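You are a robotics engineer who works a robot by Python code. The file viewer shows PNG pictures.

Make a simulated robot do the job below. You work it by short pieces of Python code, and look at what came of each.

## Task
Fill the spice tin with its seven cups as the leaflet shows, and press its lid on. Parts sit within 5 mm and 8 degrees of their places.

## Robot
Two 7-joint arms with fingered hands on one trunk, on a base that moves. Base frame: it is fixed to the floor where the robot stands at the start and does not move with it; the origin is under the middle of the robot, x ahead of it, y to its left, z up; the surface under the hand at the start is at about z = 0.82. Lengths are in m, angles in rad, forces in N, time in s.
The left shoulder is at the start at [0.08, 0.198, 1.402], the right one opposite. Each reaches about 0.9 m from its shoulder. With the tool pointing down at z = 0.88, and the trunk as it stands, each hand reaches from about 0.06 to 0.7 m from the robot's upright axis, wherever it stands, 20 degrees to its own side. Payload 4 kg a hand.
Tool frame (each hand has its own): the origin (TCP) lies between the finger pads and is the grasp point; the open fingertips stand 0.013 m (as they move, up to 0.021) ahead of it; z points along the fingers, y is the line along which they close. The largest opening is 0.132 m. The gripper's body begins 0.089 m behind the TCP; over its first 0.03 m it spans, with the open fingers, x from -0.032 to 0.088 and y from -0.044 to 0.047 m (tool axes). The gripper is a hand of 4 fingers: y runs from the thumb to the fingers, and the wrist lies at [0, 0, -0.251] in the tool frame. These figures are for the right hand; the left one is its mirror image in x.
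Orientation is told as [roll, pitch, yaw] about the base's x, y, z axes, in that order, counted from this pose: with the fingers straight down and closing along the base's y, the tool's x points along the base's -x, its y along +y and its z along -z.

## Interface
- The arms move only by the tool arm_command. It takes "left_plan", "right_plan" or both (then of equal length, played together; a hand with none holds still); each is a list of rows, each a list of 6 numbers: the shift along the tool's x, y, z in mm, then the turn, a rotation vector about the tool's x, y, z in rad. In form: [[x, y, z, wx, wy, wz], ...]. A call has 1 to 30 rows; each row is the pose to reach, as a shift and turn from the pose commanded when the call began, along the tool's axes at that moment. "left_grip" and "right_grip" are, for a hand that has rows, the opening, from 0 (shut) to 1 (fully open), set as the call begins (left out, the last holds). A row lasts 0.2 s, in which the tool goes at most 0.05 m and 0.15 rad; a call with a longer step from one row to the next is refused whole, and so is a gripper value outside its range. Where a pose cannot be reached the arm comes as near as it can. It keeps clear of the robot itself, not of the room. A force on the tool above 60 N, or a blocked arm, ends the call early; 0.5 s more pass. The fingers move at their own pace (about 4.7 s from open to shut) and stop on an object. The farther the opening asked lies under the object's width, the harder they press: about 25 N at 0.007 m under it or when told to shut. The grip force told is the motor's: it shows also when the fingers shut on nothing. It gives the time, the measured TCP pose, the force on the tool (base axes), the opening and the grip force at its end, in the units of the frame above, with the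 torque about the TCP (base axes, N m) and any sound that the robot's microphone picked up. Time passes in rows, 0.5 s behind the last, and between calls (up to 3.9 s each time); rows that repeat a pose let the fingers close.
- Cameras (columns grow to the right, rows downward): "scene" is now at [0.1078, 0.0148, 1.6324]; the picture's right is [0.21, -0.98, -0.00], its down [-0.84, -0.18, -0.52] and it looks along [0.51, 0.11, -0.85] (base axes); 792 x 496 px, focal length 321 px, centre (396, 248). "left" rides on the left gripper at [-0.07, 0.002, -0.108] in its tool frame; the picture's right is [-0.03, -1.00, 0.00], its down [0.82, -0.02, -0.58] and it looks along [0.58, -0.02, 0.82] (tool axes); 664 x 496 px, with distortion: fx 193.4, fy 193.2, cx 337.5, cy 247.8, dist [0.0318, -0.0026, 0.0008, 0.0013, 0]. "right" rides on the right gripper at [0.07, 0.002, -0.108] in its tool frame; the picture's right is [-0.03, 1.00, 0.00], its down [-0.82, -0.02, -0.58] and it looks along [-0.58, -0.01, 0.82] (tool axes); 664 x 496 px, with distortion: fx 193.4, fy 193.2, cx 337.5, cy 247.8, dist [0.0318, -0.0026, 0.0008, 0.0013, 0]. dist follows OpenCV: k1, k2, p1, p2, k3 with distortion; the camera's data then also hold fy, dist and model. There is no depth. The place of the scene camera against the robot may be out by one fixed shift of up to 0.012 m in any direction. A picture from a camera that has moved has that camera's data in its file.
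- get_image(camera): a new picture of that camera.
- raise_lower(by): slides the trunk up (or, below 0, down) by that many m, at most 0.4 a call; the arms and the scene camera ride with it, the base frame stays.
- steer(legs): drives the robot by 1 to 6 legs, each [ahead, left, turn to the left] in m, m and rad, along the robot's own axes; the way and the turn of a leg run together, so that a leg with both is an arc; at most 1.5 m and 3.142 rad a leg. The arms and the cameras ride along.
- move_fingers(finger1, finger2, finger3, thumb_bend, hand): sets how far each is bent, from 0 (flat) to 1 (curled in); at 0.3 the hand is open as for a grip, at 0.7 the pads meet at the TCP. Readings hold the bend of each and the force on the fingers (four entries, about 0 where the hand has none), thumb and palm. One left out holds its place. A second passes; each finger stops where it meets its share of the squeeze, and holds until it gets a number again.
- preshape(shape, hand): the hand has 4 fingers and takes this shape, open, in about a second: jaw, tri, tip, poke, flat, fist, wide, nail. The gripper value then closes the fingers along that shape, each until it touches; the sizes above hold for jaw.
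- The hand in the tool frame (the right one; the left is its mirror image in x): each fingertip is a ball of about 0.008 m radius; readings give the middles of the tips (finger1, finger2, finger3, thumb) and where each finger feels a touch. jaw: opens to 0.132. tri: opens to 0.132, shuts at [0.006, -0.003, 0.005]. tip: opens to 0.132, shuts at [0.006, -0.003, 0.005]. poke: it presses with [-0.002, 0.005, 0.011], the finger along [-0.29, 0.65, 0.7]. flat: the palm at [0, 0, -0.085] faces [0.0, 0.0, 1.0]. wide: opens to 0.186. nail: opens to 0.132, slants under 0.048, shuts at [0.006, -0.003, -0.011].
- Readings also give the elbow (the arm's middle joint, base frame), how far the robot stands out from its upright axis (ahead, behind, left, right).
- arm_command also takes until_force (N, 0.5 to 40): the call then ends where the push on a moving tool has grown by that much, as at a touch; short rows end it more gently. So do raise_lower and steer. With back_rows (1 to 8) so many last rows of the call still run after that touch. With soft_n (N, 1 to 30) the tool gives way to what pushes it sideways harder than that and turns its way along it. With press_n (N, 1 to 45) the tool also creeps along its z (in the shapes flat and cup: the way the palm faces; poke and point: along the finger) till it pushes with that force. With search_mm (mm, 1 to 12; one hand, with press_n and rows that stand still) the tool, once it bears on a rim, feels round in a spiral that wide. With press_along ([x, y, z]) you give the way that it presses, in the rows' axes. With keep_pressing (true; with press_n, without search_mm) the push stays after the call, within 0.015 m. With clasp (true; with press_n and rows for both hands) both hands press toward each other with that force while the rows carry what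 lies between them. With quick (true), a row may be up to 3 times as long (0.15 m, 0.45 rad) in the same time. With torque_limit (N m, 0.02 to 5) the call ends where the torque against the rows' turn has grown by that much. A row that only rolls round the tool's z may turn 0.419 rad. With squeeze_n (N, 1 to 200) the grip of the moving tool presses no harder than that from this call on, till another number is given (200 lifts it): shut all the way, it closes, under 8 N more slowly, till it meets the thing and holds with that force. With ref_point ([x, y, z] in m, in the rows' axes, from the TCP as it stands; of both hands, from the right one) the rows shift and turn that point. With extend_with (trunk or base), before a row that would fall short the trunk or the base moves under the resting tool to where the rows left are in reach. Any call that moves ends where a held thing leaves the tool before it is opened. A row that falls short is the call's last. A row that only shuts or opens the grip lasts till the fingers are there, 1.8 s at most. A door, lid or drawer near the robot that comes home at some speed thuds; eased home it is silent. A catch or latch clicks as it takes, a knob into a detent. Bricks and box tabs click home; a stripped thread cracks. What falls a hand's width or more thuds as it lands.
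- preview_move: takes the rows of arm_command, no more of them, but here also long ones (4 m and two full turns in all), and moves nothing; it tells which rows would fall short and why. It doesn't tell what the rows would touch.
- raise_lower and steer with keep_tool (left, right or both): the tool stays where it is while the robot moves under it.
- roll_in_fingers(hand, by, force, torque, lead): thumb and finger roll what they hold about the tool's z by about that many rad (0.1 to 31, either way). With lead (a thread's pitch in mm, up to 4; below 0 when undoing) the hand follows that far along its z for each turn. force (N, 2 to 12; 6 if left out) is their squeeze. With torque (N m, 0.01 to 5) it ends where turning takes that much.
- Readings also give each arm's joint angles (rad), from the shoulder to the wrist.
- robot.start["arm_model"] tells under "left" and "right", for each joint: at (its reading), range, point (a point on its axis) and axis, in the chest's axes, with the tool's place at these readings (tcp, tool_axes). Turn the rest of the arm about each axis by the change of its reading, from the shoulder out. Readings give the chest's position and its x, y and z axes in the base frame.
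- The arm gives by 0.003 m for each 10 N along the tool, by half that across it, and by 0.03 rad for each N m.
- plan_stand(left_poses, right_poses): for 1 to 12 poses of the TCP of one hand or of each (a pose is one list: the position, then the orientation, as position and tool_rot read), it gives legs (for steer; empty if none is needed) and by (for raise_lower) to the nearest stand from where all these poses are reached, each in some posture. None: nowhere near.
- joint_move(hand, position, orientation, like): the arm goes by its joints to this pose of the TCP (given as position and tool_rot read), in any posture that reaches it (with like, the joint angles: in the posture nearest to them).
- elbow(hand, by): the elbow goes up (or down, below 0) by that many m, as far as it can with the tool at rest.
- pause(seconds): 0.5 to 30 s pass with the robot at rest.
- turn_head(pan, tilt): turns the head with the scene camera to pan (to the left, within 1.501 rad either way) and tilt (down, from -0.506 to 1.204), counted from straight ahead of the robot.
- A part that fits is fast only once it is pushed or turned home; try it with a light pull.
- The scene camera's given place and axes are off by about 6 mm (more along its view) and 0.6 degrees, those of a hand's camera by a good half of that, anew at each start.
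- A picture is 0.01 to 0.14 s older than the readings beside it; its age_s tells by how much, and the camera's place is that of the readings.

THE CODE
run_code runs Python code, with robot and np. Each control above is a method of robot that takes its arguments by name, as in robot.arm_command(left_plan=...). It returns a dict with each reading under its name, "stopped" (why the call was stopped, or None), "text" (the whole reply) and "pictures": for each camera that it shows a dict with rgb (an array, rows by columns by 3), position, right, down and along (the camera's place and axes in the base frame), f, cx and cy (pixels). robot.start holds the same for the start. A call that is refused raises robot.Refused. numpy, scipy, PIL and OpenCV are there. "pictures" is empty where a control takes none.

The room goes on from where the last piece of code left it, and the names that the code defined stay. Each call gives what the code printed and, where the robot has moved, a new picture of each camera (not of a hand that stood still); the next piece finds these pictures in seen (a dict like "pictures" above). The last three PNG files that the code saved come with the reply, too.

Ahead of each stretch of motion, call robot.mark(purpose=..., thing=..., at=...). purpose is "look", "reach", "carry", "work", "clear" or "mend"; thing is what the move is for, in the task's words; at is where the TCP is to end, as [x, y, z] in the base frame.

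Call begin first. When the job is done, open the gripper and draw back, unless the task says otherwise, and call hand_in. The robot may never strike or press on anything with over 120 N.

Request:
begin()

```text
The code runs in /workdir/runs/start0.
clock: 0.0
left_position: [0.3643, 0.1363, 1.0323]
left_tool_rot: [0.0, -0.002, 0.0]
left_contact_force: [-0.6, 0.7, 0.2]
left_torque: [0.01, -0.01, 0.05]
left_width: 0.1317
left_grasp_force: 0.0
left_shape: jaw
left_bend: [0.3, 0.3, 0.3, 0.3]
left_finger forces: [0.1, 0.0, 0.1, 0.1, 0.0, 0.1]
left_fingertips: [[-0.0173, 0.0741, 0.0044], [0.0183, 0.0735, 0.0052], [0.0175, -0.0741, 0.0049], [-0.0183, -0.0743, 0.0049]]
left_joint angles: [-0.209, -0.96, 1.628, 1.314, 2.063, 2.62, -2.44]
left_elbow: [0.0747, 0.1999, 1.1974]
right_position: [0.3794, -0.4598, 1.0696]
right_tool_rot: [0.001, 0.001, -0.001]
right_contact_force: [0.2, 0.0, -1.1]
right_torque: [0.0, -0.02, 0.0]
right_width: 0.1317
right_grasp_force: 0.0
right_shape: jaw
right_bend: [0.3, 0.3, 0.3, 0.3]
right_finger forces: [0.0, 0.1, 0.0, 0.0, 0.0, 0.0]
right_fingertips: [[0.0182, 0.074, 0.0046], [-0.0189, 0.074, 0.0047], [-0.0187, -0.0745, 0.0053], [0.0179, -0.0746, 0.0052]]
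right_joint angles: [0.721, -0.353, 1.511, 0.902, 1.847, 2.861, -0.443]
right_elbow: [0.166, -0.2696, 1.2109]
trunk travel left (down, up): [-0.811, 0.029]
robot x, y, heading: [0.0021, -0.0036, 0.0]
stands out: [0.458, 0.275, 0.289, 0.543]
chest position: [0.0008, -0.0017, 1.4013]
chest axes: [[1.0, 0.0, -0.0012], [0.0, 1.0, 0.0007], [0.0012, -0.0007, 1.0]]
head pan, tilt: [0.208, 1.023]
at 0 s; pictures: scene, right, left
```

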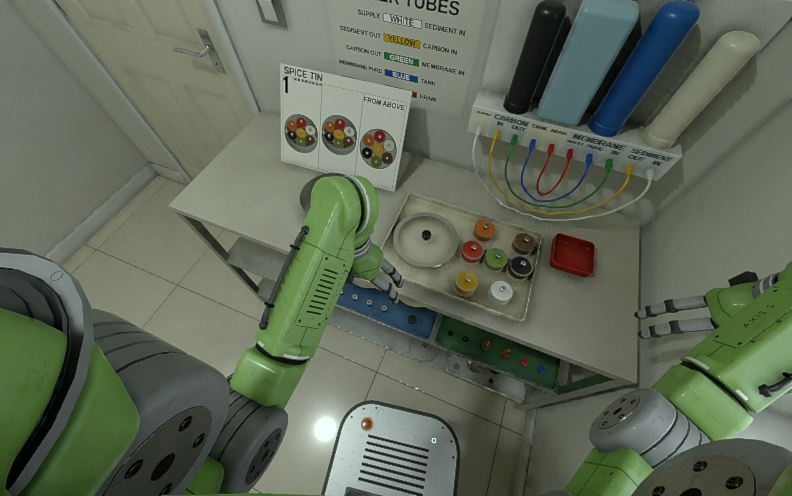

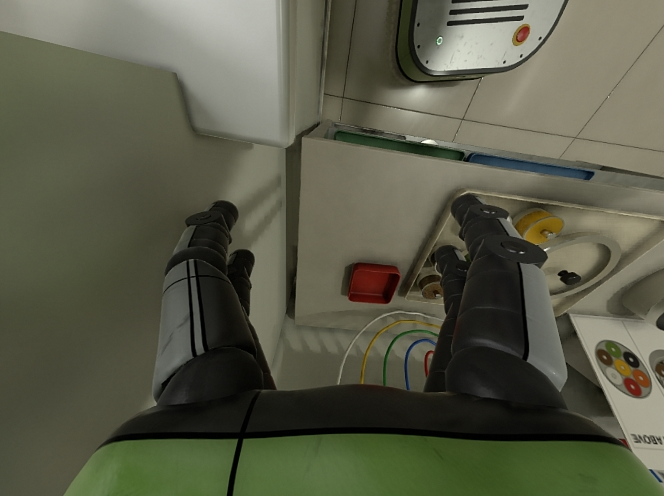

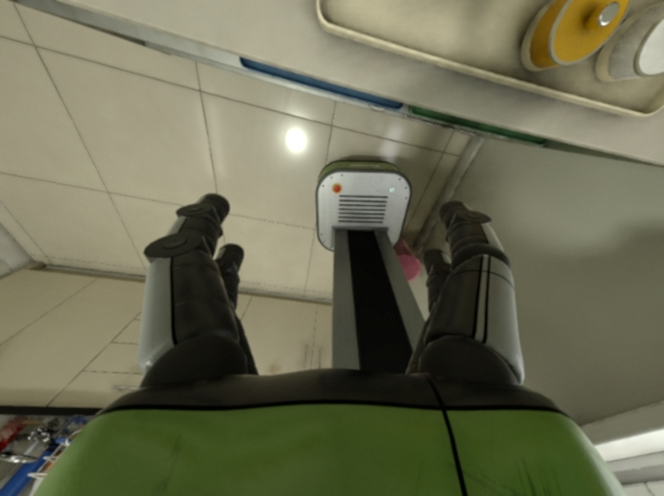

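```python
from PIL import Image
import cv2
print(robot.start.keys())
P=robot.start['pictures']
for k,v in P.items():
    print(k,{a:(b if a!='rgb' else b.shape) for a,b in v.items()})
print(robot.start['arm_model'])
def crop(p,x0,y0,x1,y1,s,name):
    im=Image.fromarray(p['rgb'] if isinstance(p,dict) else p).crop((x0,y0,x1,y1)).resize((int((x1-x0)*s),int((y1-y0)*s)),Image.BICUBIC)
    im.save(name)
crop(P['scene'],270,55,420,230,6,'a.png')
crop(P['scene'],375,185,555,330,6,'b.png')
crop(P['right'],540,180,664,480,4,'c.png')
```

```text
dict_keys(['stopped', 'text', 'clock', 'left_position', 'left_tool_rot', 'left_contact_force', 'left_torque', 'left_width', 'left_grasp_force', 'left_shape', 'left_bend', 'left_finger forces', 'left_fingertips', 'left_joint angles', 'left_elbow', 'right_position', 'right_tool_rot', 'right_contact_force', 'right_torque', 'right_width', 'right_grasp_force', 'right_shape', 'right_bend', 'right_finger forces', 'right_fingertips', 'right_joint angles', 'right_elbow', 'trunk travel left (down, up)', 'robot x, y, heading', 'stands out', 'chest position', 'chest axes', 'head pan, tilt', 'pictures', 'arm_model'])
scene {'position': array([0.1078, 0.0148, 1.6324]), 'right': array([ 2.056e-01, -9.786e-01, -9.000e-04]), 'down': array([-0.8358, -0.1751, -0.5203]), 'along': array([ 0.509 ,  0.1077, -0.854 ]), 'f': 320.9, 'cx': 396.0, 'cy': 248.0, 'age_s': 0.039, 'rgb': (496, 792, 3)}
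right {'position': array([ 0.3087, -0.4579,  1.177 ]), 'right': array([2.640e-02, 9.997e-01, 2.000e-04]), 'down': array([ 0.8165, -0.0217,  0.5769]), 'along': array([ 0.5767, -0.0151, -0.8168]), 'f': 193.4, 'cx': 337.5, 'cy': 247.8, 'fy': 193.2, 'dist': array([ 0.0318, -0.0026,  0.0008,  0.0013,  0.    ]), 'model': 'radial', 'age_s': 0.018, 'rgb': (496, 664, 3)}
left {'position': array([0.4348, 0.1384, 1.1406]), 'right': array([ 0.0259, -0.9997,  0.0014]), 'down': array([-0.8157, -0.0203,  0.5781]), 'along': array([-0.5778, -0.0162, -0.816 ]), 'f': 193.4, 'cx': 337.5, 'cy': 247.8, 'fy': 193.2, 'dist': array([ 0.0318, -0.0026,  0.0008,  0.0013,  0.    ]), 'model': 'radial', 'age_s': 0.028, 'rgb': (496, 664, 3)}
{'left': {'at': [-0.20996, -0.9608, 1.62892, 1.31458, 2.06246, 2.61922, -2.43997], 'range': [[-1.8675, 1.8675], [-1.15192, 2.16421], [-0.45379, 1.65806], [0.03491, 2.56563], [-2.86234, 2.86234], [-2.86234, 2.86234], [-3.00197, 3.00197]], 'point': [[0.0783, 0.1985, 0.1001], [0.0784, 0.1985, 0.0001], [-0.0561, 0.2271, -0.0963], [0.0734, 0.1994, -0.2056], [0.175, 0.1778, -0.1994], [0.3609, 0.1382, -0.1161], [0.361, 0.1381, -0.1861]], 'axis': [[-0.0012, 0.0007, 1.0], [-0.2083, -0.9781, 0.0004], [-0.2083, -0.9781, 0.0004], [-0.2083, -0.9781, 0.0004], [-0.8958, 0.1906, -0.4016], [-0.6626, 0.5593, 0.4981], [-0.0018, 0.0015, 1.0]], 'slides': [False, False, False, False, False, False, False], 'tcp': [0.3613, 0.1379, -0.3674], 'tool_axes': [[-1.0, -0.0007, -0.0018], [-0.0007, 1.0, -0.0015], [0.0018, -0.0015, -1.0]]}, 'right': {'at': [0.71995, -0.35308, 1.51146, 0.90199, 1.84691, 2.86007, -0.44384], 'range': [[-1.8675, 1.8675], [-1.15192, 2.16421], [-0.45379, 1.65806], [0.03491, 2.56563], [-2.86234, 2.86234], [-2.86234, 2.86234], [-3.00197, 3.00197]], 'point': [[0.0783, -0.1965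, 0.1004], [0.0784, -0.1966, 0.0004], [0.0349, -0.1584, -0.1573], [0.1615, -0.2694, -0.1914], [0.239, -0.3374, -0.1771], [0.3765, -0.458, -0.0793], [0.3766, -0.4581, -0.1493]], 'axis': [[0.0012, -0.0007, -1.0], [-0.6594, -0.7518, -0.0003], [-0.6594, -0.7518, -0.0003], [-0.6594, -0.7518, -0.0003], [0.663, -0.5816, 0.4713], [0.7826, -0.3722, -0.499], [0.0012, -0.0007, -1.0]], 'slides': [False, False, False, False, False, False, False], 'tcp': [0.3768, -0.4582, -0.3307], 'tool_axes': [[-1.0, 0.0, -0.0012], [0.0, 1.0, -0.0007], [0.0012, -0.0007, -1.0]]}}
at 0 s; pictures: a.png, b.png, c.png
```

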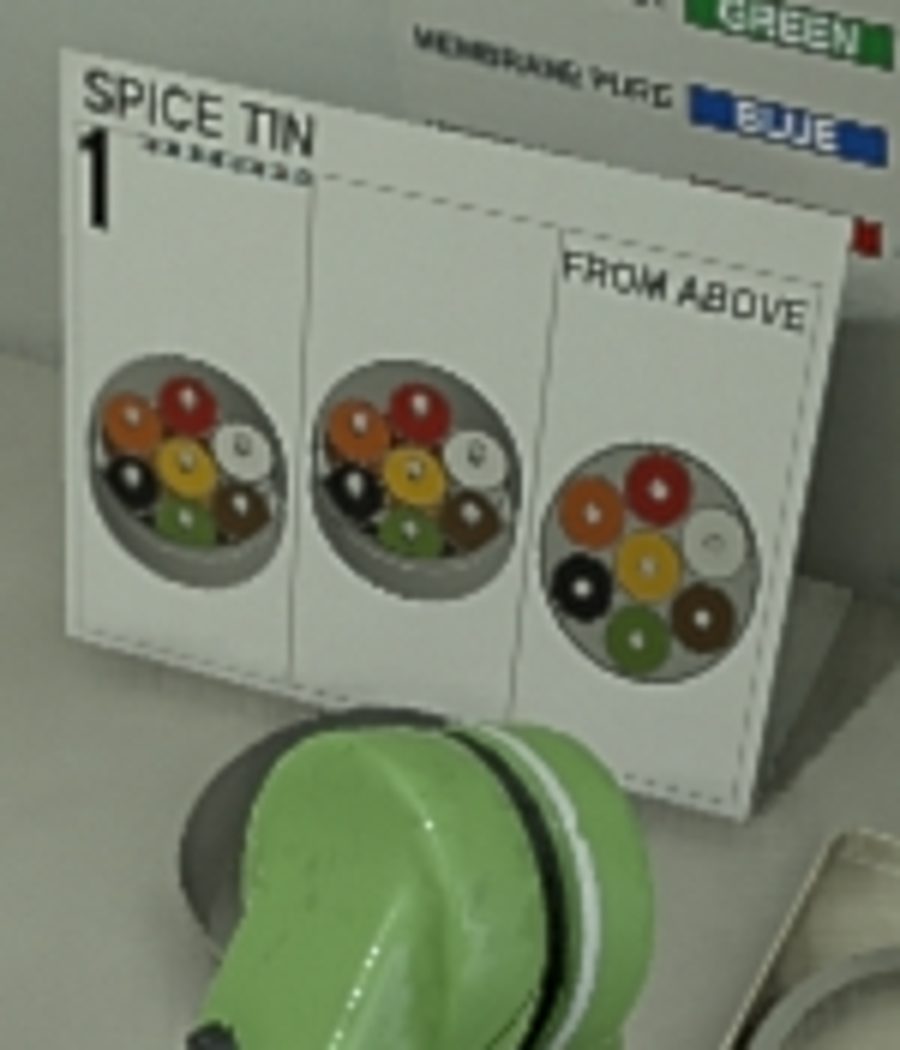

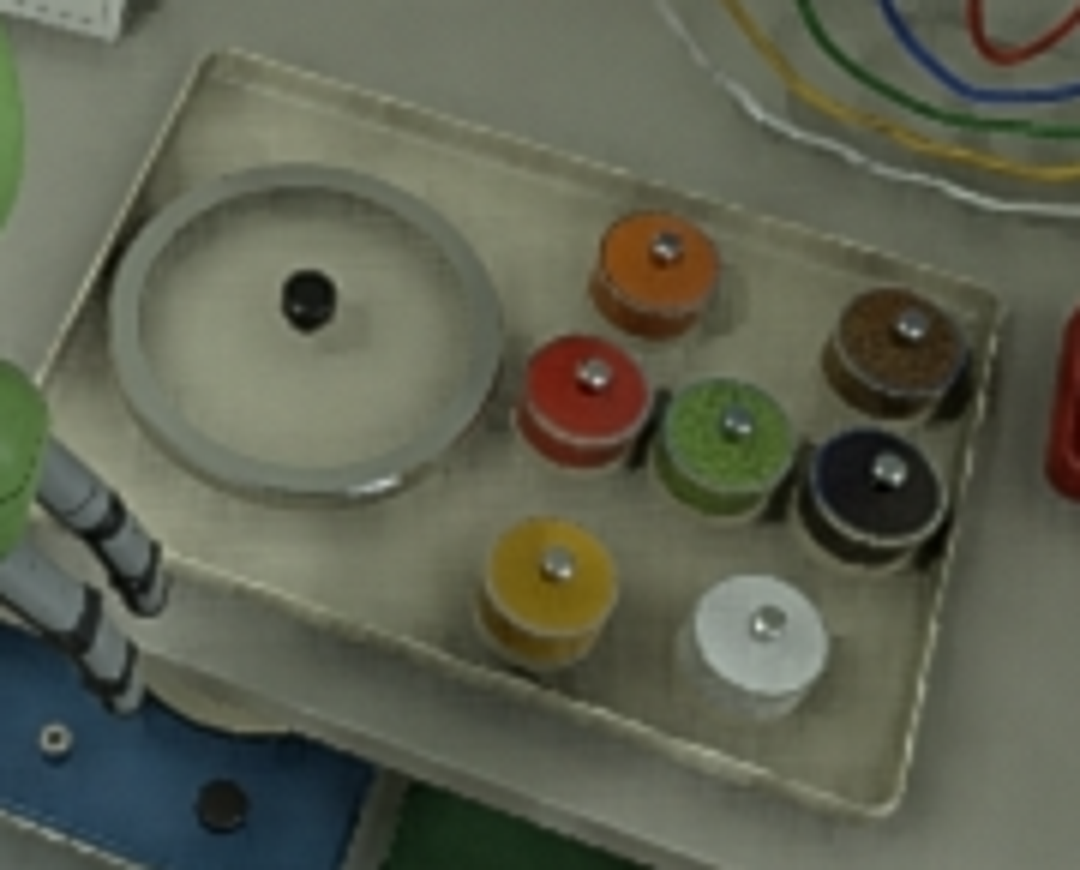

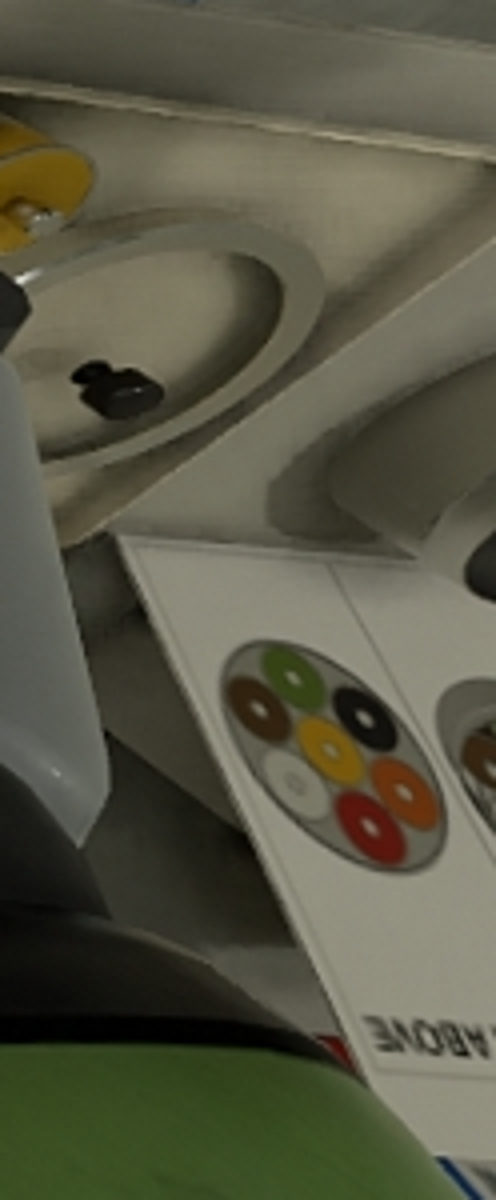

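```python
np.set_printoptions(precision=4,suppress=True,linewidth=160)
from scipy.spatial.transform import Rotation as Rot
from scipy.optimize import least_squares
def camR(p):
    R=np.stack([p['right'],p['down'],p['along']],1)
    u,s,vt=np.linalg.svd(R); return u@vt
def K(p): return np.array([[p['f'],0,p['cx']],[0,p.get('fy',p['f']),p['cy']],[0,0,1.]])
def D(p): return np.array(p.get('dist',np.zeros(5)),float)
def ray(p,u,v):
    x=cv2.undistortPointsIter(np.array([[[u,v]]],float),K(p),D(p),None,None,(cv2.TERM_CRITERIA_COUNT|cv2.TERM_CRITERIA_EPS,100,1e-9))[0,0]
    d=camR(p)@np.array([x[0],x[1],1.]); return d/np.linalg.norm(d)
def onz(p,u,v,z):
    d=ray(p,u,v); o=np.array(p['position']); return o+d*(z-o[2])/d[2]
def proj(p,X):
    X=np.atleast_2d(np.array(X,float)); c=(X-p['position'])@camR(p)
    x=c[:,0]/c[:,2]; y=c[:,1]/c[:,2]; k1,k2,p1,p2,k3=D(p); r2=x*x+y*y
    f=1+k1*r2+k2*r2**2+k3*r2**3
    xd=x*f+2*p1*x*y+p2*(r2+2*x*x); yd=y*f+p1*(r2+2*y*y)+2*p2*x*y
    k=K(p); return np.stack([k[0,0]*xd+k[0,2],k[1,1]*yd+k[1,2]],1)
def tri(obs):
    A=np.zeros((3,3));b=np.zeros(3)
    for p,u,v in obs:
        d=ray(p,u,v);M=np.eye(3)-np.outer(d,d);A+=M;b+=M@p['position']
    X=np.linalg.solve(A,b)
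    return X,[np.linalg.norm(np.cross(ray(p,u,v),X-p['position'])) for p,u,v in obs]
def ortho(p,z,x0,x1,y0,y1,res=0.0005):
    xs=np.arange(x1,x0,-res);ys=np.arange(y1,y0,-res)
    Y,X=np.meshgrid(ys,xs)
    uv=proj(p,np.stack([X.ravel(),Y.ravel(),np.full(X.size,z)],1)).astype(np.float32)
    return cv2.remap(p['rgb'],uv[:,0].reshape(X.shape),uv[:,1].reshape(X.shape),cv2.INTER_CUBIC)
S0=P['scene'];L0=P['left'];R0=P['right']
kn={'orange':(667,246),'red':(594,374),'green':(737,421),'brown':(911,324),'black':(889,469),'yellow':(558,564),'white':(769,621),'lid':(309,295)}
knuv={k:(375+(u+.5)/6-.5,185+(v+.5)/6-.5) for k,(u,v) in kn.items()}
for k,(u,v) in knuv.items(): print(k,(u,v),onz(S0,u,v,0.88))
print('yellow',tri([(S0,*knuv['yellow']),(L0,609,13)]))
print('lid',tri([(S0,*knuv['lid']),(R0,540+135/4,180+398/4)]))
for n,uv in dict(tFL=(169,206),tFR=(638,384),tBL=(262,112),tBR=(640,218),leafBL=(281,160.5),leafBR=(394.5,191.5),tinL=(300,198)).items(): print(n,onz(S0,*uv,0.82))
print('table corner',tri([(S0,638,384),(R0,302,138)]))
print('leaf corner',tri([(S0,394.5,191.5),(R0,540+117/4,180+536/4)]))
Image.fromarray(ortho(S0,0.82,0.25,0.95,-0.6,0.85,0.001)).save('a.png')
crop(L0,500,0,664,130,6,'b.png')
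crop(R0,400,180,664,330,5,'c.png')
```

```text
orange (485.75, 225.58333333333334) [ 0.6827 -0.1266  0.88  ]
red (473.5833333333333, 246.91666666666666) [ 0.6034 -0.0984  0.88  ]
green (497.4166666666667, 254.75) [ 0.5917 -0.1637  0.88  ]
brown (526.4166666666666, 238.58333333333334) [ 0.6612 -0.2406  0.88  ]
black (522.75, 262.75) [ 0.5805 -0.231   0.88  ]
yellow (467.5833333333333, 278.5833333333333) [ 0.5034 -0.0912  0.88  ]
white (502.75, 288.0833333333333) [ 0.4949 -0.1814  0.88  ]
lid (426.0833333333333, 233.75) [0.6198 0.0363 0.88  ]
yellow (array([ 0.5025, -0.0909,  0.881 ]), [np.float64(0.0003647681318563379), np.float64(0.00036476813185632573)])
lid (array([0.6269, 0.0371, 0.8656]), [np.float64(0.0022089934955953645), np.float64(0.0022089934955952803)])
tFL [0.5971 0.8662 0.82  ]
tFR [ 0.3419 -0.5175  0.82  ]
tBL [1.1054 0.7726 0.82  ]
tBR [ 0.8572 -0.6101  0.82  ]
leafBL [0.8648 0.5925 0.82  ]
leafBR [0.806  0.1673 0.82  ]
tinL [0.7153 0.4646 0.82  ]
table corner (array([ 0.3424, -0.5159,  0.822 ]), [np.float64(0.0011562724973340844), np.float64(0.00115627249733412)])
leaf corner (array([0.7955, 0.1658, 0.8295]), [np.float64(0.0018211574695442092), np.float64(0.0018211574695441838)])
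at 0 s; pictures: a.png, b.png, c.png
```

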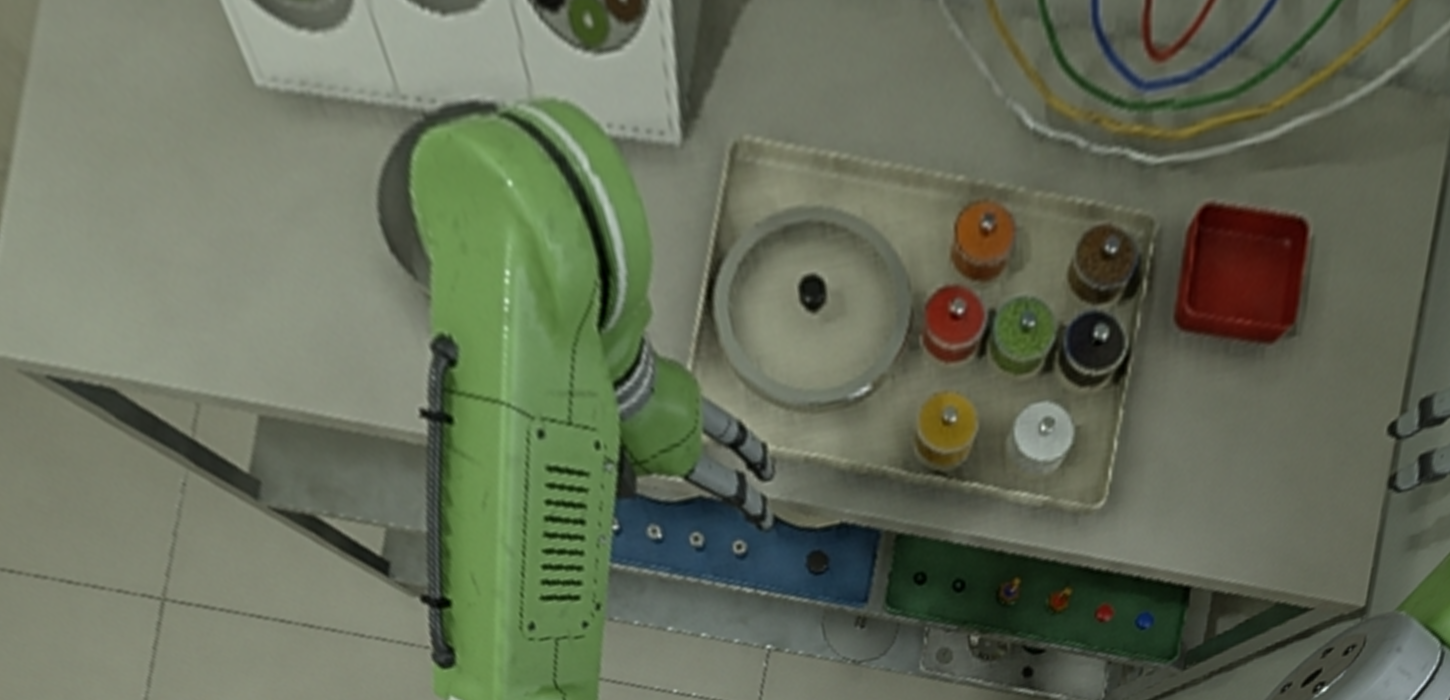

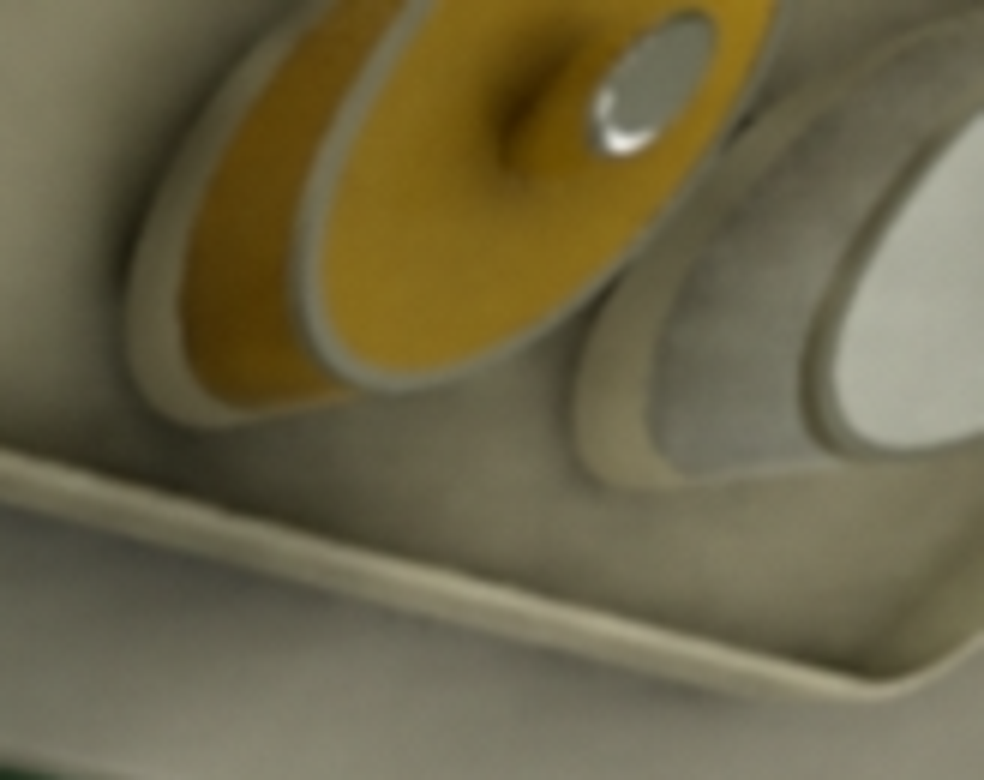

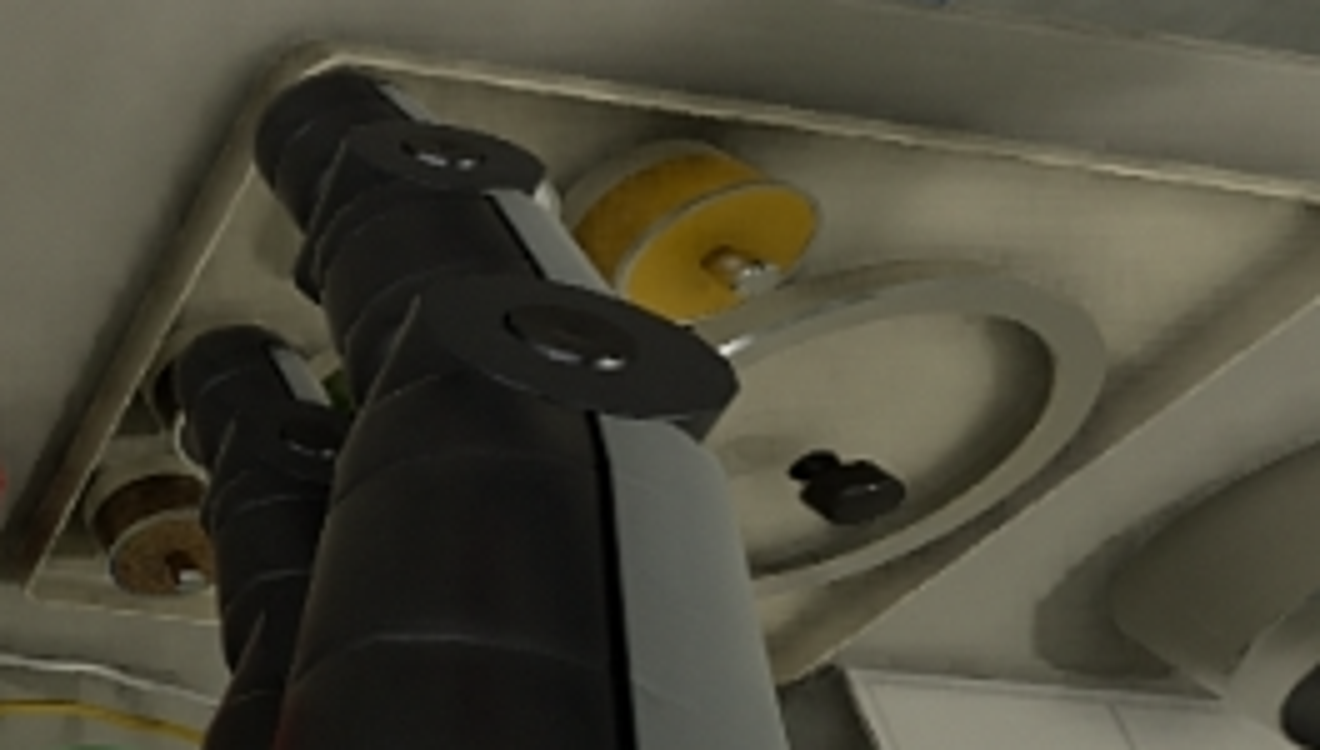

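```python
print('estop',tri([(S0,367,424),(L0,337,188),(R0,521,34)]))
X,_=tri([(S0,434,440.5),(L0,392,189.5),(R0,439.5,41)]);print('led',X,_)
print('base front',onz(S0,397,402,X[2]),onz(S0,350,408,X[2]),onz(S0,450,420,X[2]))
print('base front low', onz(R0,470,80,0.03), onz(L0,365,157,0.03))
print('green bin corner',tri([(S0,556,389),(R0,335,133)]))
print('shelf corner',tri([(S0,556,400),(R0,325,121)]))
# average scene pictures
ims=[robot.get_image(camera='scene') for i in range(6)]
print(ims[0].keys())
def getp(r,c): return r['pictures'][c] if 'pictures' in r else r
Sa=dict(getp(ims[0],'scene')); Sa['rgb']=np.mean([getp(i,'scene')['rgb'].astype(float) for i in ims],0).round().astype(np.uint8)
src=np.array([[62,47],[853,218],[748,822],[68,634]],float); src=(src+.5)/6-.5+[270,55]
bl=onz(S0,*src[3],0.822);br=onz(S0,*src[2],0.822);print(bl,br,np.linalg.norm(bl-br),np.degrees(np.arctan2(*(bl-br)[:2])))
W,H=1290,840
Hm=cv2.getPerspectiveTransform(src.astype(np.float32),np.float32([[0,0],[W,0],[W,H],[0,H]]))
Image.fromarray(cv2.warpPerspective(Sa['rgb'],Hm,(W,H),flags=cv2.INTER_CUBIC)).save('a.png')
crop(Sa,160,150,660,440,3,'b.png')
pts=[[0.6827,-0.1266],[0.6612,-0.2406],[0.4949,-0.1814],[0.77,0.35],[0.73,0.42],[0.65,0.37]]
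poses=[[x,y,z,0,0,0] for x,y in pts for z in (0.87,0.97)]
print(robot.plan_stand(left_poses=poses))
print(robot.plan_stand(right_poses=poses))
```

```text
estop (array([0.1433, 0.1333, 0.2512]), [np.float64(0.004392666567942921), np.float64(0.0013267280071232496), np.float64(0.003684587201412853)])
led [ 0.1439 -0.1208  0.2542] [np.float64(0.0024347334962554106), np.float64(0.0010941377562058078), np.float64(0.0015134895264171412)]
base front [0.2433 0.0406 0.2542] [0.1855 0.2137 0.2542] [ 0.2241 -0.1687  0.2542]
base front low [0.227  0.1274 0.03  ] [ 0.237  -0.0125  0.03  ]
green bin corner (array([ 0.3654, -0.4672,  0.4906]), [np.float64(7.369760933431476e-05), np.float64(7.369760933437005e-05)])
shelf corner (array([ 0.3415, -0.4978,  0.4182]), [np.float64(0.00444818096018411), np.float64(0.0044481809601841235)])
dict_keys(['stopped', 'text', 'taken', 'pictures'])
[0.864  0.5919 0.822 ] [0.8038 0.1677 0.822 ] 0.42845496847616726 8.0860980318247
{'stopped': None, 'text': 'legs: [[0.15, 0.15, 0.0], [0.0, 0.0, -1.047]]\nby: -0.1', 'legs': [[0.15, 0.15, 0.0], [0.0, 0.0, -1.047]], 'by': -0.1, 'pictures': {}}
{'stopped': None, 'text': 'legs: [[0.15, 0.3, 0.0], [0.0, 0.0, 0.524]]\nby: -0.1', 'legs': [[0.15, 0.3, 0.0], [0.0, 0.0, 0.524]], 'by': -0.1, 'pictures': {}}
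at 0 s; pictures: scene, a.png, b.png
```

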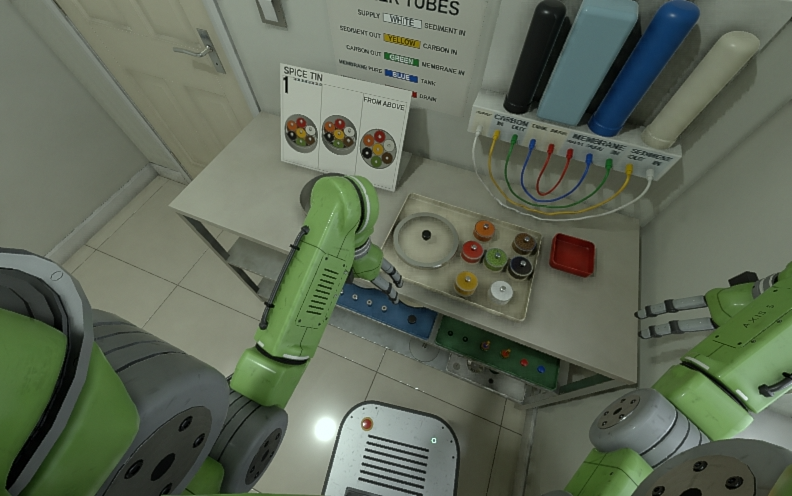

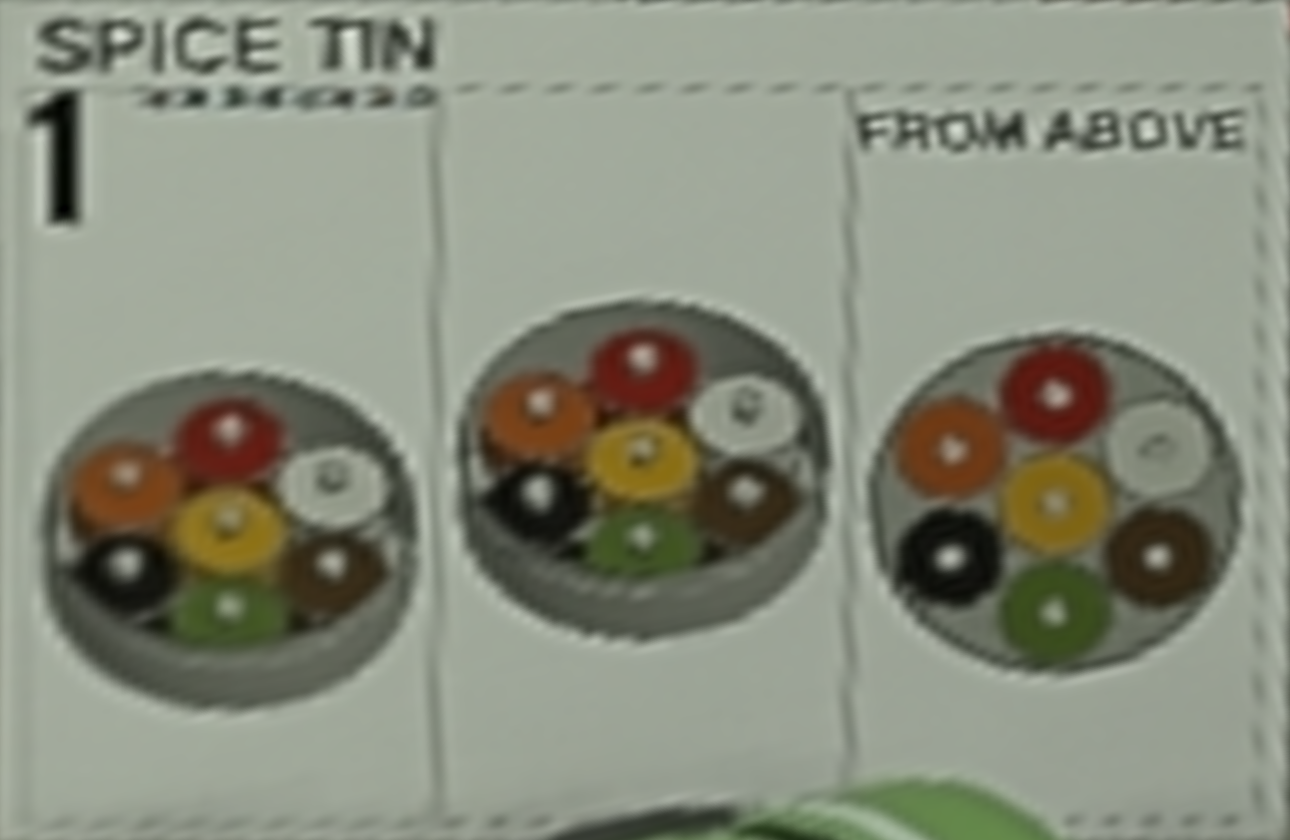

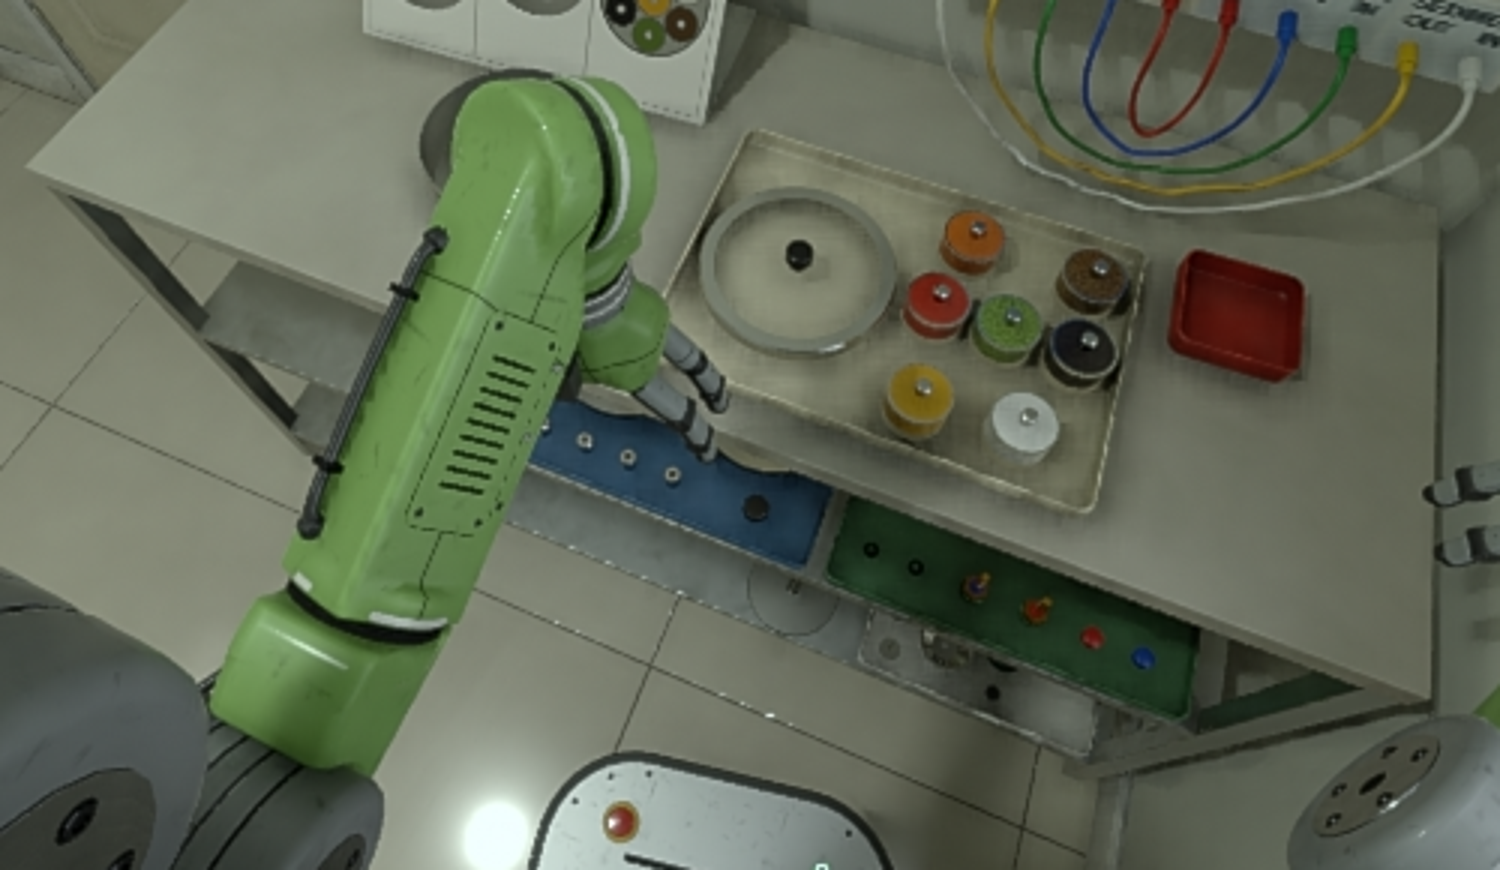

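```python
AM=robot.start['arm_model']
def fk(h,q):
    m=AM[h];R=np.eye(3);t=np.zeros(3);pts=[]
    for i in range(7):
        a=np.array(m['axis'][i]);a=a/np.linalg.norm(a);p=np.array(m['point'][i])
        pts.append(R@p+t)
        Ri=Rot.from_rotvec(a*(q[i]-m['at'][i])).as_matrix()
        t=t+R@(p-Ri@p);R=R@Ri
    return R@np.array(m['tcp'])+t,R@np.array(m['tool_axes']).T,pts
R00=np.diag([-1.,1,-1])
def Rtool(rpy): return Rot.from_euler('xyz',rpy).as_matrix()@R00
def ik(h,p,R,q0=None):
    m=AM[h];lo,hi=np.array(m['range']).T
    q0=np.clip(np.array(m['at'] if q0 is None else q0),lo+.01,hi-.01)
    def f(q):
        a,b,_=fk(h,q);return np.r_[(a-p)*10,Rot.from_matrix(b@R.T).as_rotvec(),0.003*(q-q0)]
    s=least_squares(f,q0,bounds=(lo,hi));return s.x,np.linalg.norm(s.fun[:3])/10,np.linalg.norm(s.fun[3:6])
TH=-0.182
U=np.array([np.cos(TH),np.sin(TH),0]);V=np.array([-np.sin(TH),np.cos(TH),0])
pts=[[0.6827,-0.1266],[0.6612,-0.2406],[0.4949,-0.1814],[0.76,0.34],[0.74,0.41],[0.64,0.36]]
for h,u,v,hd,dz in [('right',.13,.40,TH,-.1),('right',.13,.34,TH,-.1),('left',.13,.05,TH,-.1)]:
    c=U*u+V*v+[0,0,1.4013+dz];Rc=Rot.from_euler('z',hd).as_matrix();print(h,c)
    for x,y in pts:
        for z in(0.87,0.97):
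            q,e,er=ik(h,Rc.T@(np.array([x,y,z])-c),Rc.T@Rtool([0,0,TH]));print((x,y,z),q.round(2),round(e,4),round(er,3))
```

```text
right [0.2003 0.3699 1.3013]
(0.6827, -0.1266, 0.87) [0.4  0.34 0.72 0.72 2.35 2.23 0.38] 0.0 0.0
(0.6827, -0.1266, 0.97) [0.4  0.39 0.86 0.75 2.03 2.66 0.06] 0.0 0.0
(0.6612, -0.2406, 0.87) [0.58 0.69 0.44 0.52 2.47 2.02 0.31] 0.0 0.0
(0.6612, -0.2406, 0.97) [0.58 0.7  0.6  0.57 2.23 2.4  0.08] 0.0 0.0
(0.4949, -0.1814, 0.87) [ 0.75 -0.17  1.06  1.    2.21  2.43 -0.11] 0.0 0.0
(0.4949, -0.1814, 0.97) [ 0.75 -0.18  1.4   0.83  1.88  2.82 -0.44] 0.0 0.0
(0.76, 0.34, 0.87) [-0.51  0.48  0.56  0.71  2.37  2.19  1.31] 0.0 0.0
(0.76, 0.34, 0.97) [-0.51  0.55  0.61  0.84  2.01  2.69  0.95] 0.0 0.0
(0.74, 0.41, 0.87) [-0.64  0.53  0.52  0.69  2.39  2.16  1.46] 0.0 0.0
(0.74, 0.41, 0.97) [-0.64  0.6   0.57  0.82  2.05  2.64  1.12] 0.0 0.0
(0.64, 0.36, 0.87) [-0.64  0.01  0.78  1.15  2.13  2.54  1.2 ] 0.0 0.0
(0.64, 0.36, 0.97) [-0.64 -0.07  1.29  0.84  1.85  2.86  0.92] 0.0 0.0
right [0.1894 0.3109 1.3013]
(0.6827, -0.1266, 0.87) [0.29 0.24 0.78 0.79 2.31 2.29 0.45] 0.0 0.0
(0.6827, -0.1266, 0.97) [0.29 0.29 0.93 0.82 1.93 2.77 0.07] 0.0 0.0
(0.6612, -0.2406, 0.87) [0.49 0.48 0.62 0.63 2.4  2.15 0.33] 0.0 0.0
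(0.6612, -0.2406, 0.97) [0.49 0.51 0.76 0.67 2.12 2.54 0.06] 0.0 0.0
(0.4949, -0.1814, 0.87) [ 0.64 -0.33  1.11  1.15  2.16  2.5  -0.05] 0.0 0.0
(0.4949, -0.1814, 0.97) [ 0.64 -0.4   1.54  0.92  1.84  2.86 -0.37] 0.0 0.0
(0.76, 0.34, 0.87) [-0.6   0.69  0.4   0.58  2.45  2.06  1.48] 0.0 0.0
(0.76, 0.34, 0.97) [-0.6   0.72  0.5   0.7   2.18  2.48  1.21] 0.0 0.0
(0.74, 0.41, 0.87) [-0.72  0.81  0.29  0.52  2.49  1.98  1.64] 0.0 0.0
(0.74, 0.41, 0.97) [-0.72  0.81  0.43  0.64  2.24  2.39  1.39] 0.0 0.0
(0.64, 0.36, 0.87) [-0.74  0.17  0.72  1.    2.21  2.43  1.38] 0.0 0.0
(0.64, 0.36, 0.97) [-0.74  0.16  1.04  0.86  1.85  2.86  1.02] 0.0 0.0
left [0.1369 0.0256 1.3013]
(0.6827, -0.1266, 0.87) [-0.47  0.45  0.66  0.63  2.39  2.15 -1.85] 0.0 0.0
(0.6827, -0.1266, 0.97) [-0.47  0.48  0.84  0.63  2.14  2.53 -2.1 ] 0.0 0.0
(0.6612, -0.2406, 0.87) [-0.65  0.95  0.18  0.43  2.54  1.88 -1.53] 0.0 0.0
(0.6612, -0.2406, 0.97) [-0.65  0.89  0.41  0.5   2.33  2.26 -1.74] 0.0 0.0
(0.4949, -0.1814, 0.87) [-0.83 -0.01  0.98  0.9   2.25  2.37 -1.64] 0.0 0.0
(0.4949, -0.1814, 0.97) [-0.83  0.    1.25  0.8   1.91  2.8  -1.98] 0.0 0.0
(0.76, 0.34, 0.87) [ 0.44  0.32  0.82  0.6   2.38  2.17 -2.77] 0.0 0.0
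(0.76, 0.34, 0.97) [ 0.44  0.34  1.05  0.53  2.16  2.49 -2.99] 0.0 0.0
(0.74, 0.41, 0.87) [ 0.58  0.34  0.81  0.59  2.39  2.15 -2.9 ] 0.0 0.0
(0.74, 0.41, 0.97) [ 0.58  0.35  1.2   0.29  2.29  2.32 -3.  ] 0.0 0.0
(0.64, 0.36, 0.87) [ 0.56 -0.28  1.28  0.83  2.3   2.3  -2.97] 0.0 0.0
(0.64, 0.36, 0.97) [ 0.54 -0.37  1.66  0.68  2.17  2.46 -3.  ] 0.004 0.095
at 0 s; pictures: none, as the robot has not moved
```

```python
last=robot.start
CMD={h:[np.array(last[h+'_position'],float),Rtool([0,0,0])] for h in('left','right')}
LOG=[]
def meas(r,h): return np.array(r[h+'_position'],float),Rtool(r[h+'_tool_rot'])
def rows_for(h,poses):
    p0,R0_=CMD[h]
    return [list(map(float,np.r_[R0_.T@(np.array(p)-p0)*1000,Rot.from_matrix(R0_.T@R).as_rotvec()])) for p,R in poses]
def path(h,wps,R1=None,step=0.04,rstep=0.12,blend=0.03,nmin=3,rot_span=(0,1)):
    p0,Ra=CMD[h];R1=Ra if R1 is None else R1
    W=[p0]+[np.array(w,float) for w in wps];pts=[W[0]]
    bl=blend if np.ndim(blend) else [blend]*len(W)
    for i in range(1,len(W)-1):
        a,b,c=W[i-1],W[i],W[i+1];la,lc=np.linalg.norm(a-b),np.linalg.norm(c-b)
        s=b+(a-b)/la*min(bl[i-1],la*(1 if i==1 else .5));e=b+(c-b)/lc*min(bl[i-1]*2,lc*(1 if i==len(W)-2 else .5))
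        for t in np.linspace(0,1,20): pts.append((1-t)**2*s+2*t*(1-t)*b+t*t*e)
    pts.append(W[-1]);pts=np.array(pts);sl=np.r_[0,np.cumsum(np.linalg.norm(np.diff(pts,axis=0),axis=1))]
    rv=Rot.from_matrix(R1@Ra.T).as_rotvec()
    for n in range(nmin,31):
        k=np.arange(n)+.5;ramp=min(3.,n/2);v=np.minimum(1,np.minimum(k,n-k)/ramp);f=np.cumsum(v)/v.sum()
        g=np.clip((f-rot_span[0])/(rot_span[1]-rot_span[0]),0,1)
        if np.diff(np.r_[0,f]).max()*sl[-1]<=step and np.diff(np.r_[0,g]).max()*np.linalg.norm(rv)<=rstep: break
    return [(np.array([np.interp(a*sl[-1],sl,pts[:,j]) for j in range(3)]),Rot.from_rotvec(rv*b).as_matrix()@Ra) for a,b in zip(f,g)]
def show(r,h):
    print('stopped',r['stopped'],'t',r.get('clock'))
    for k in('position','tool_rot','contact_force','torque','width','grasp_force','finger forces','fingertips','joint angles'): print(' ',k,r.get(h+'_'+k))
def play(h,poses,grip=None,quiet=False,**kw):
    global last
    a={h+'_plan':rows_for(h,poses)}
    if grip is not None:a[h+'_grip']=float(grip)
    r=robot.arm_command(**a,**kw);last=r
    CMD[h]=[np.array(poses[-1][0],float),poses[-1][1]]
    LOG.append((h,CMD[h][0].copy(),r))
    if not quiet: show(r,h);print('  meas-cmd mm',((meas(r,h)[0]-CMD[h][0])*1000).round(1))
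    return r
def prev(h,poses): return robot.preview_move(**{h+'_plan':rows_for(h,poses)})['text']
ps=path('left',[[0.42,0.41,1.02]],Rtool([0,0,1.85]))
t=prev('left',ps);print(len(ps),t)
```

```text
19 left hand would fall short: row 8, 9, 10, 11, 12, 13, 14, 15, 16, 17, 18, 19 (row 8: the arm would meet the robot's body; short by 0.017 m and 0.105 rad; another posture of the arm reaches the last pose; with extend_with the robot looks for a place from which the rows are in reach)
left fingertips at the last pose, as now bent (base frame): [[0.342, 0.408, 1.016], [0.352, 0.373, 1.016], [0.494, 0.414, 1.016], [0.484, 0.449, 1.016]]
at 0 s; pictures: scene
```

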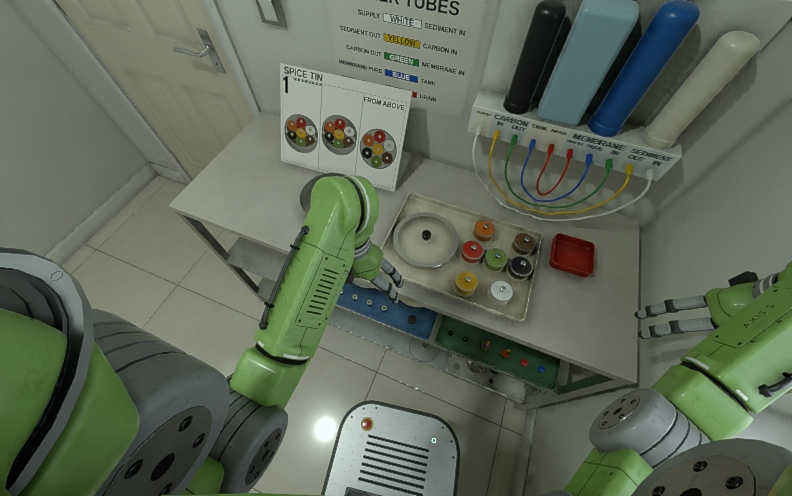

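```python
for wps,yaw in [([[0.48,0.2,1.03],[0.45,0.43,1.02]],1.7),([[0.47,0.43,1.02]],1.6),([[0.5,0.25,1.03],[0.44,0.48,1.02]],1.7)]:
    ps=path('left',wps,Rtool([0,0,yaw]),blend=0.1)
    print(len(ps),prev('left',ps))
```

```text
18 every row is in reach
left fingertips at the last pose, as now bent (base frame): [[0.372, 0.439, 1.016], [0.377, 0.403, 1.016], [0.524, 0.423, 1.016], [0.519, 0.458, 1.016]]
17 every row is in reach
left fingertips at the last pose, as now bent (base frame): [[0.394, 0.447, 1.016], [0.395, 0.411, 1.016], [0.543, 0.415, 1.016], [0.541, 0.451, 1.016]]
18 every row is in reach
left fingertips at the last pose, as now bent (base frame): [[0.362, 0.489, 1.016], [0.367, 0.453, 1.016], [0.514, 0.473, 1.016], [0.509, 0.508, 1.016]]
at 0 s; pictures: scene
```

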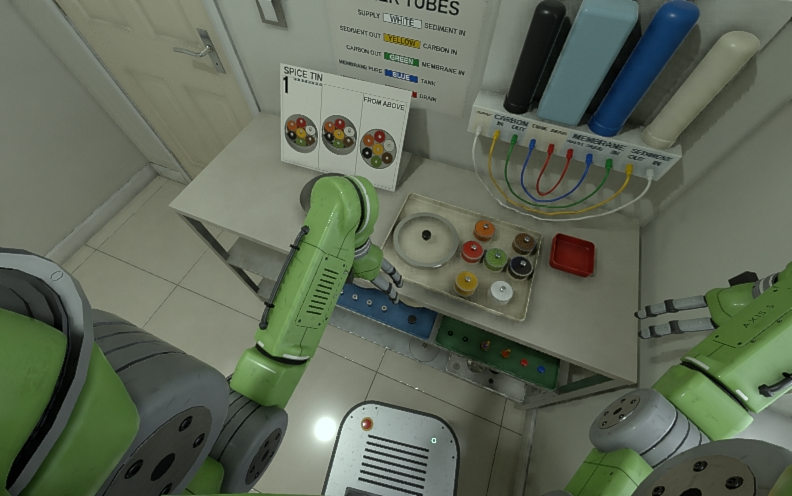

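```python
tgt=[0.47,0.43,1.02]
robot.mark(purpose='clear',thing='spice tin',at=tgt)
r=play('left',path('left',[tgt],Rtool([0,0,1.6])))
def avg(c,n=4):
    ims=[robot.get_image(camera=c)['pictures'][c] for i in range(n)]
    p=dict(ims[-1]);p['rgb']=np.mean([i['rgb'].astype(float) for i in ims],0).round().astype(np.uint8);return p
S1=avg('scene');R1=avg('right')
crop(S1,280,155,400,250,8,'a.png')
print(r['chest position'],S1['position'])
```

```text
stopped stopped in row 8 (right hand): the arm was blocked; the commanded pose is now the measured one t 2.5
  position [0.4011, 0.2423, 1.0292]
  tool_rot [-0.008, 0.008, 0.58]
  contact_force [-0.3, 0.1, 0.3]
  torque [0.01, -0.02, 0.01]
  width 0.1317
  grasp_force 0.1
  finger forces [0.0, 0.1, 0.0, 0.0, 0.0, 0.0]
  fingertips [[-0.0173, 0.0741, 0.0044], [0.0183, 0.0735, 0.0052], [0.0175, -0.0741, 0.0049], [-0.0183, -0.0743, 0.0049]]
  joint angles [0.148, -0.757, 1.559, 1.19, 2.042, 2.655, -2.244]
  meas-cmd mm [ -68.9 -187.7    9.2]
[0.0008, -0.0018, 1.4012] [0.1078 0.0148 1.6323]
at 2 s; hardest press of base, trunk or arm so far: 42 N; pictures: scene, left, a.png
```

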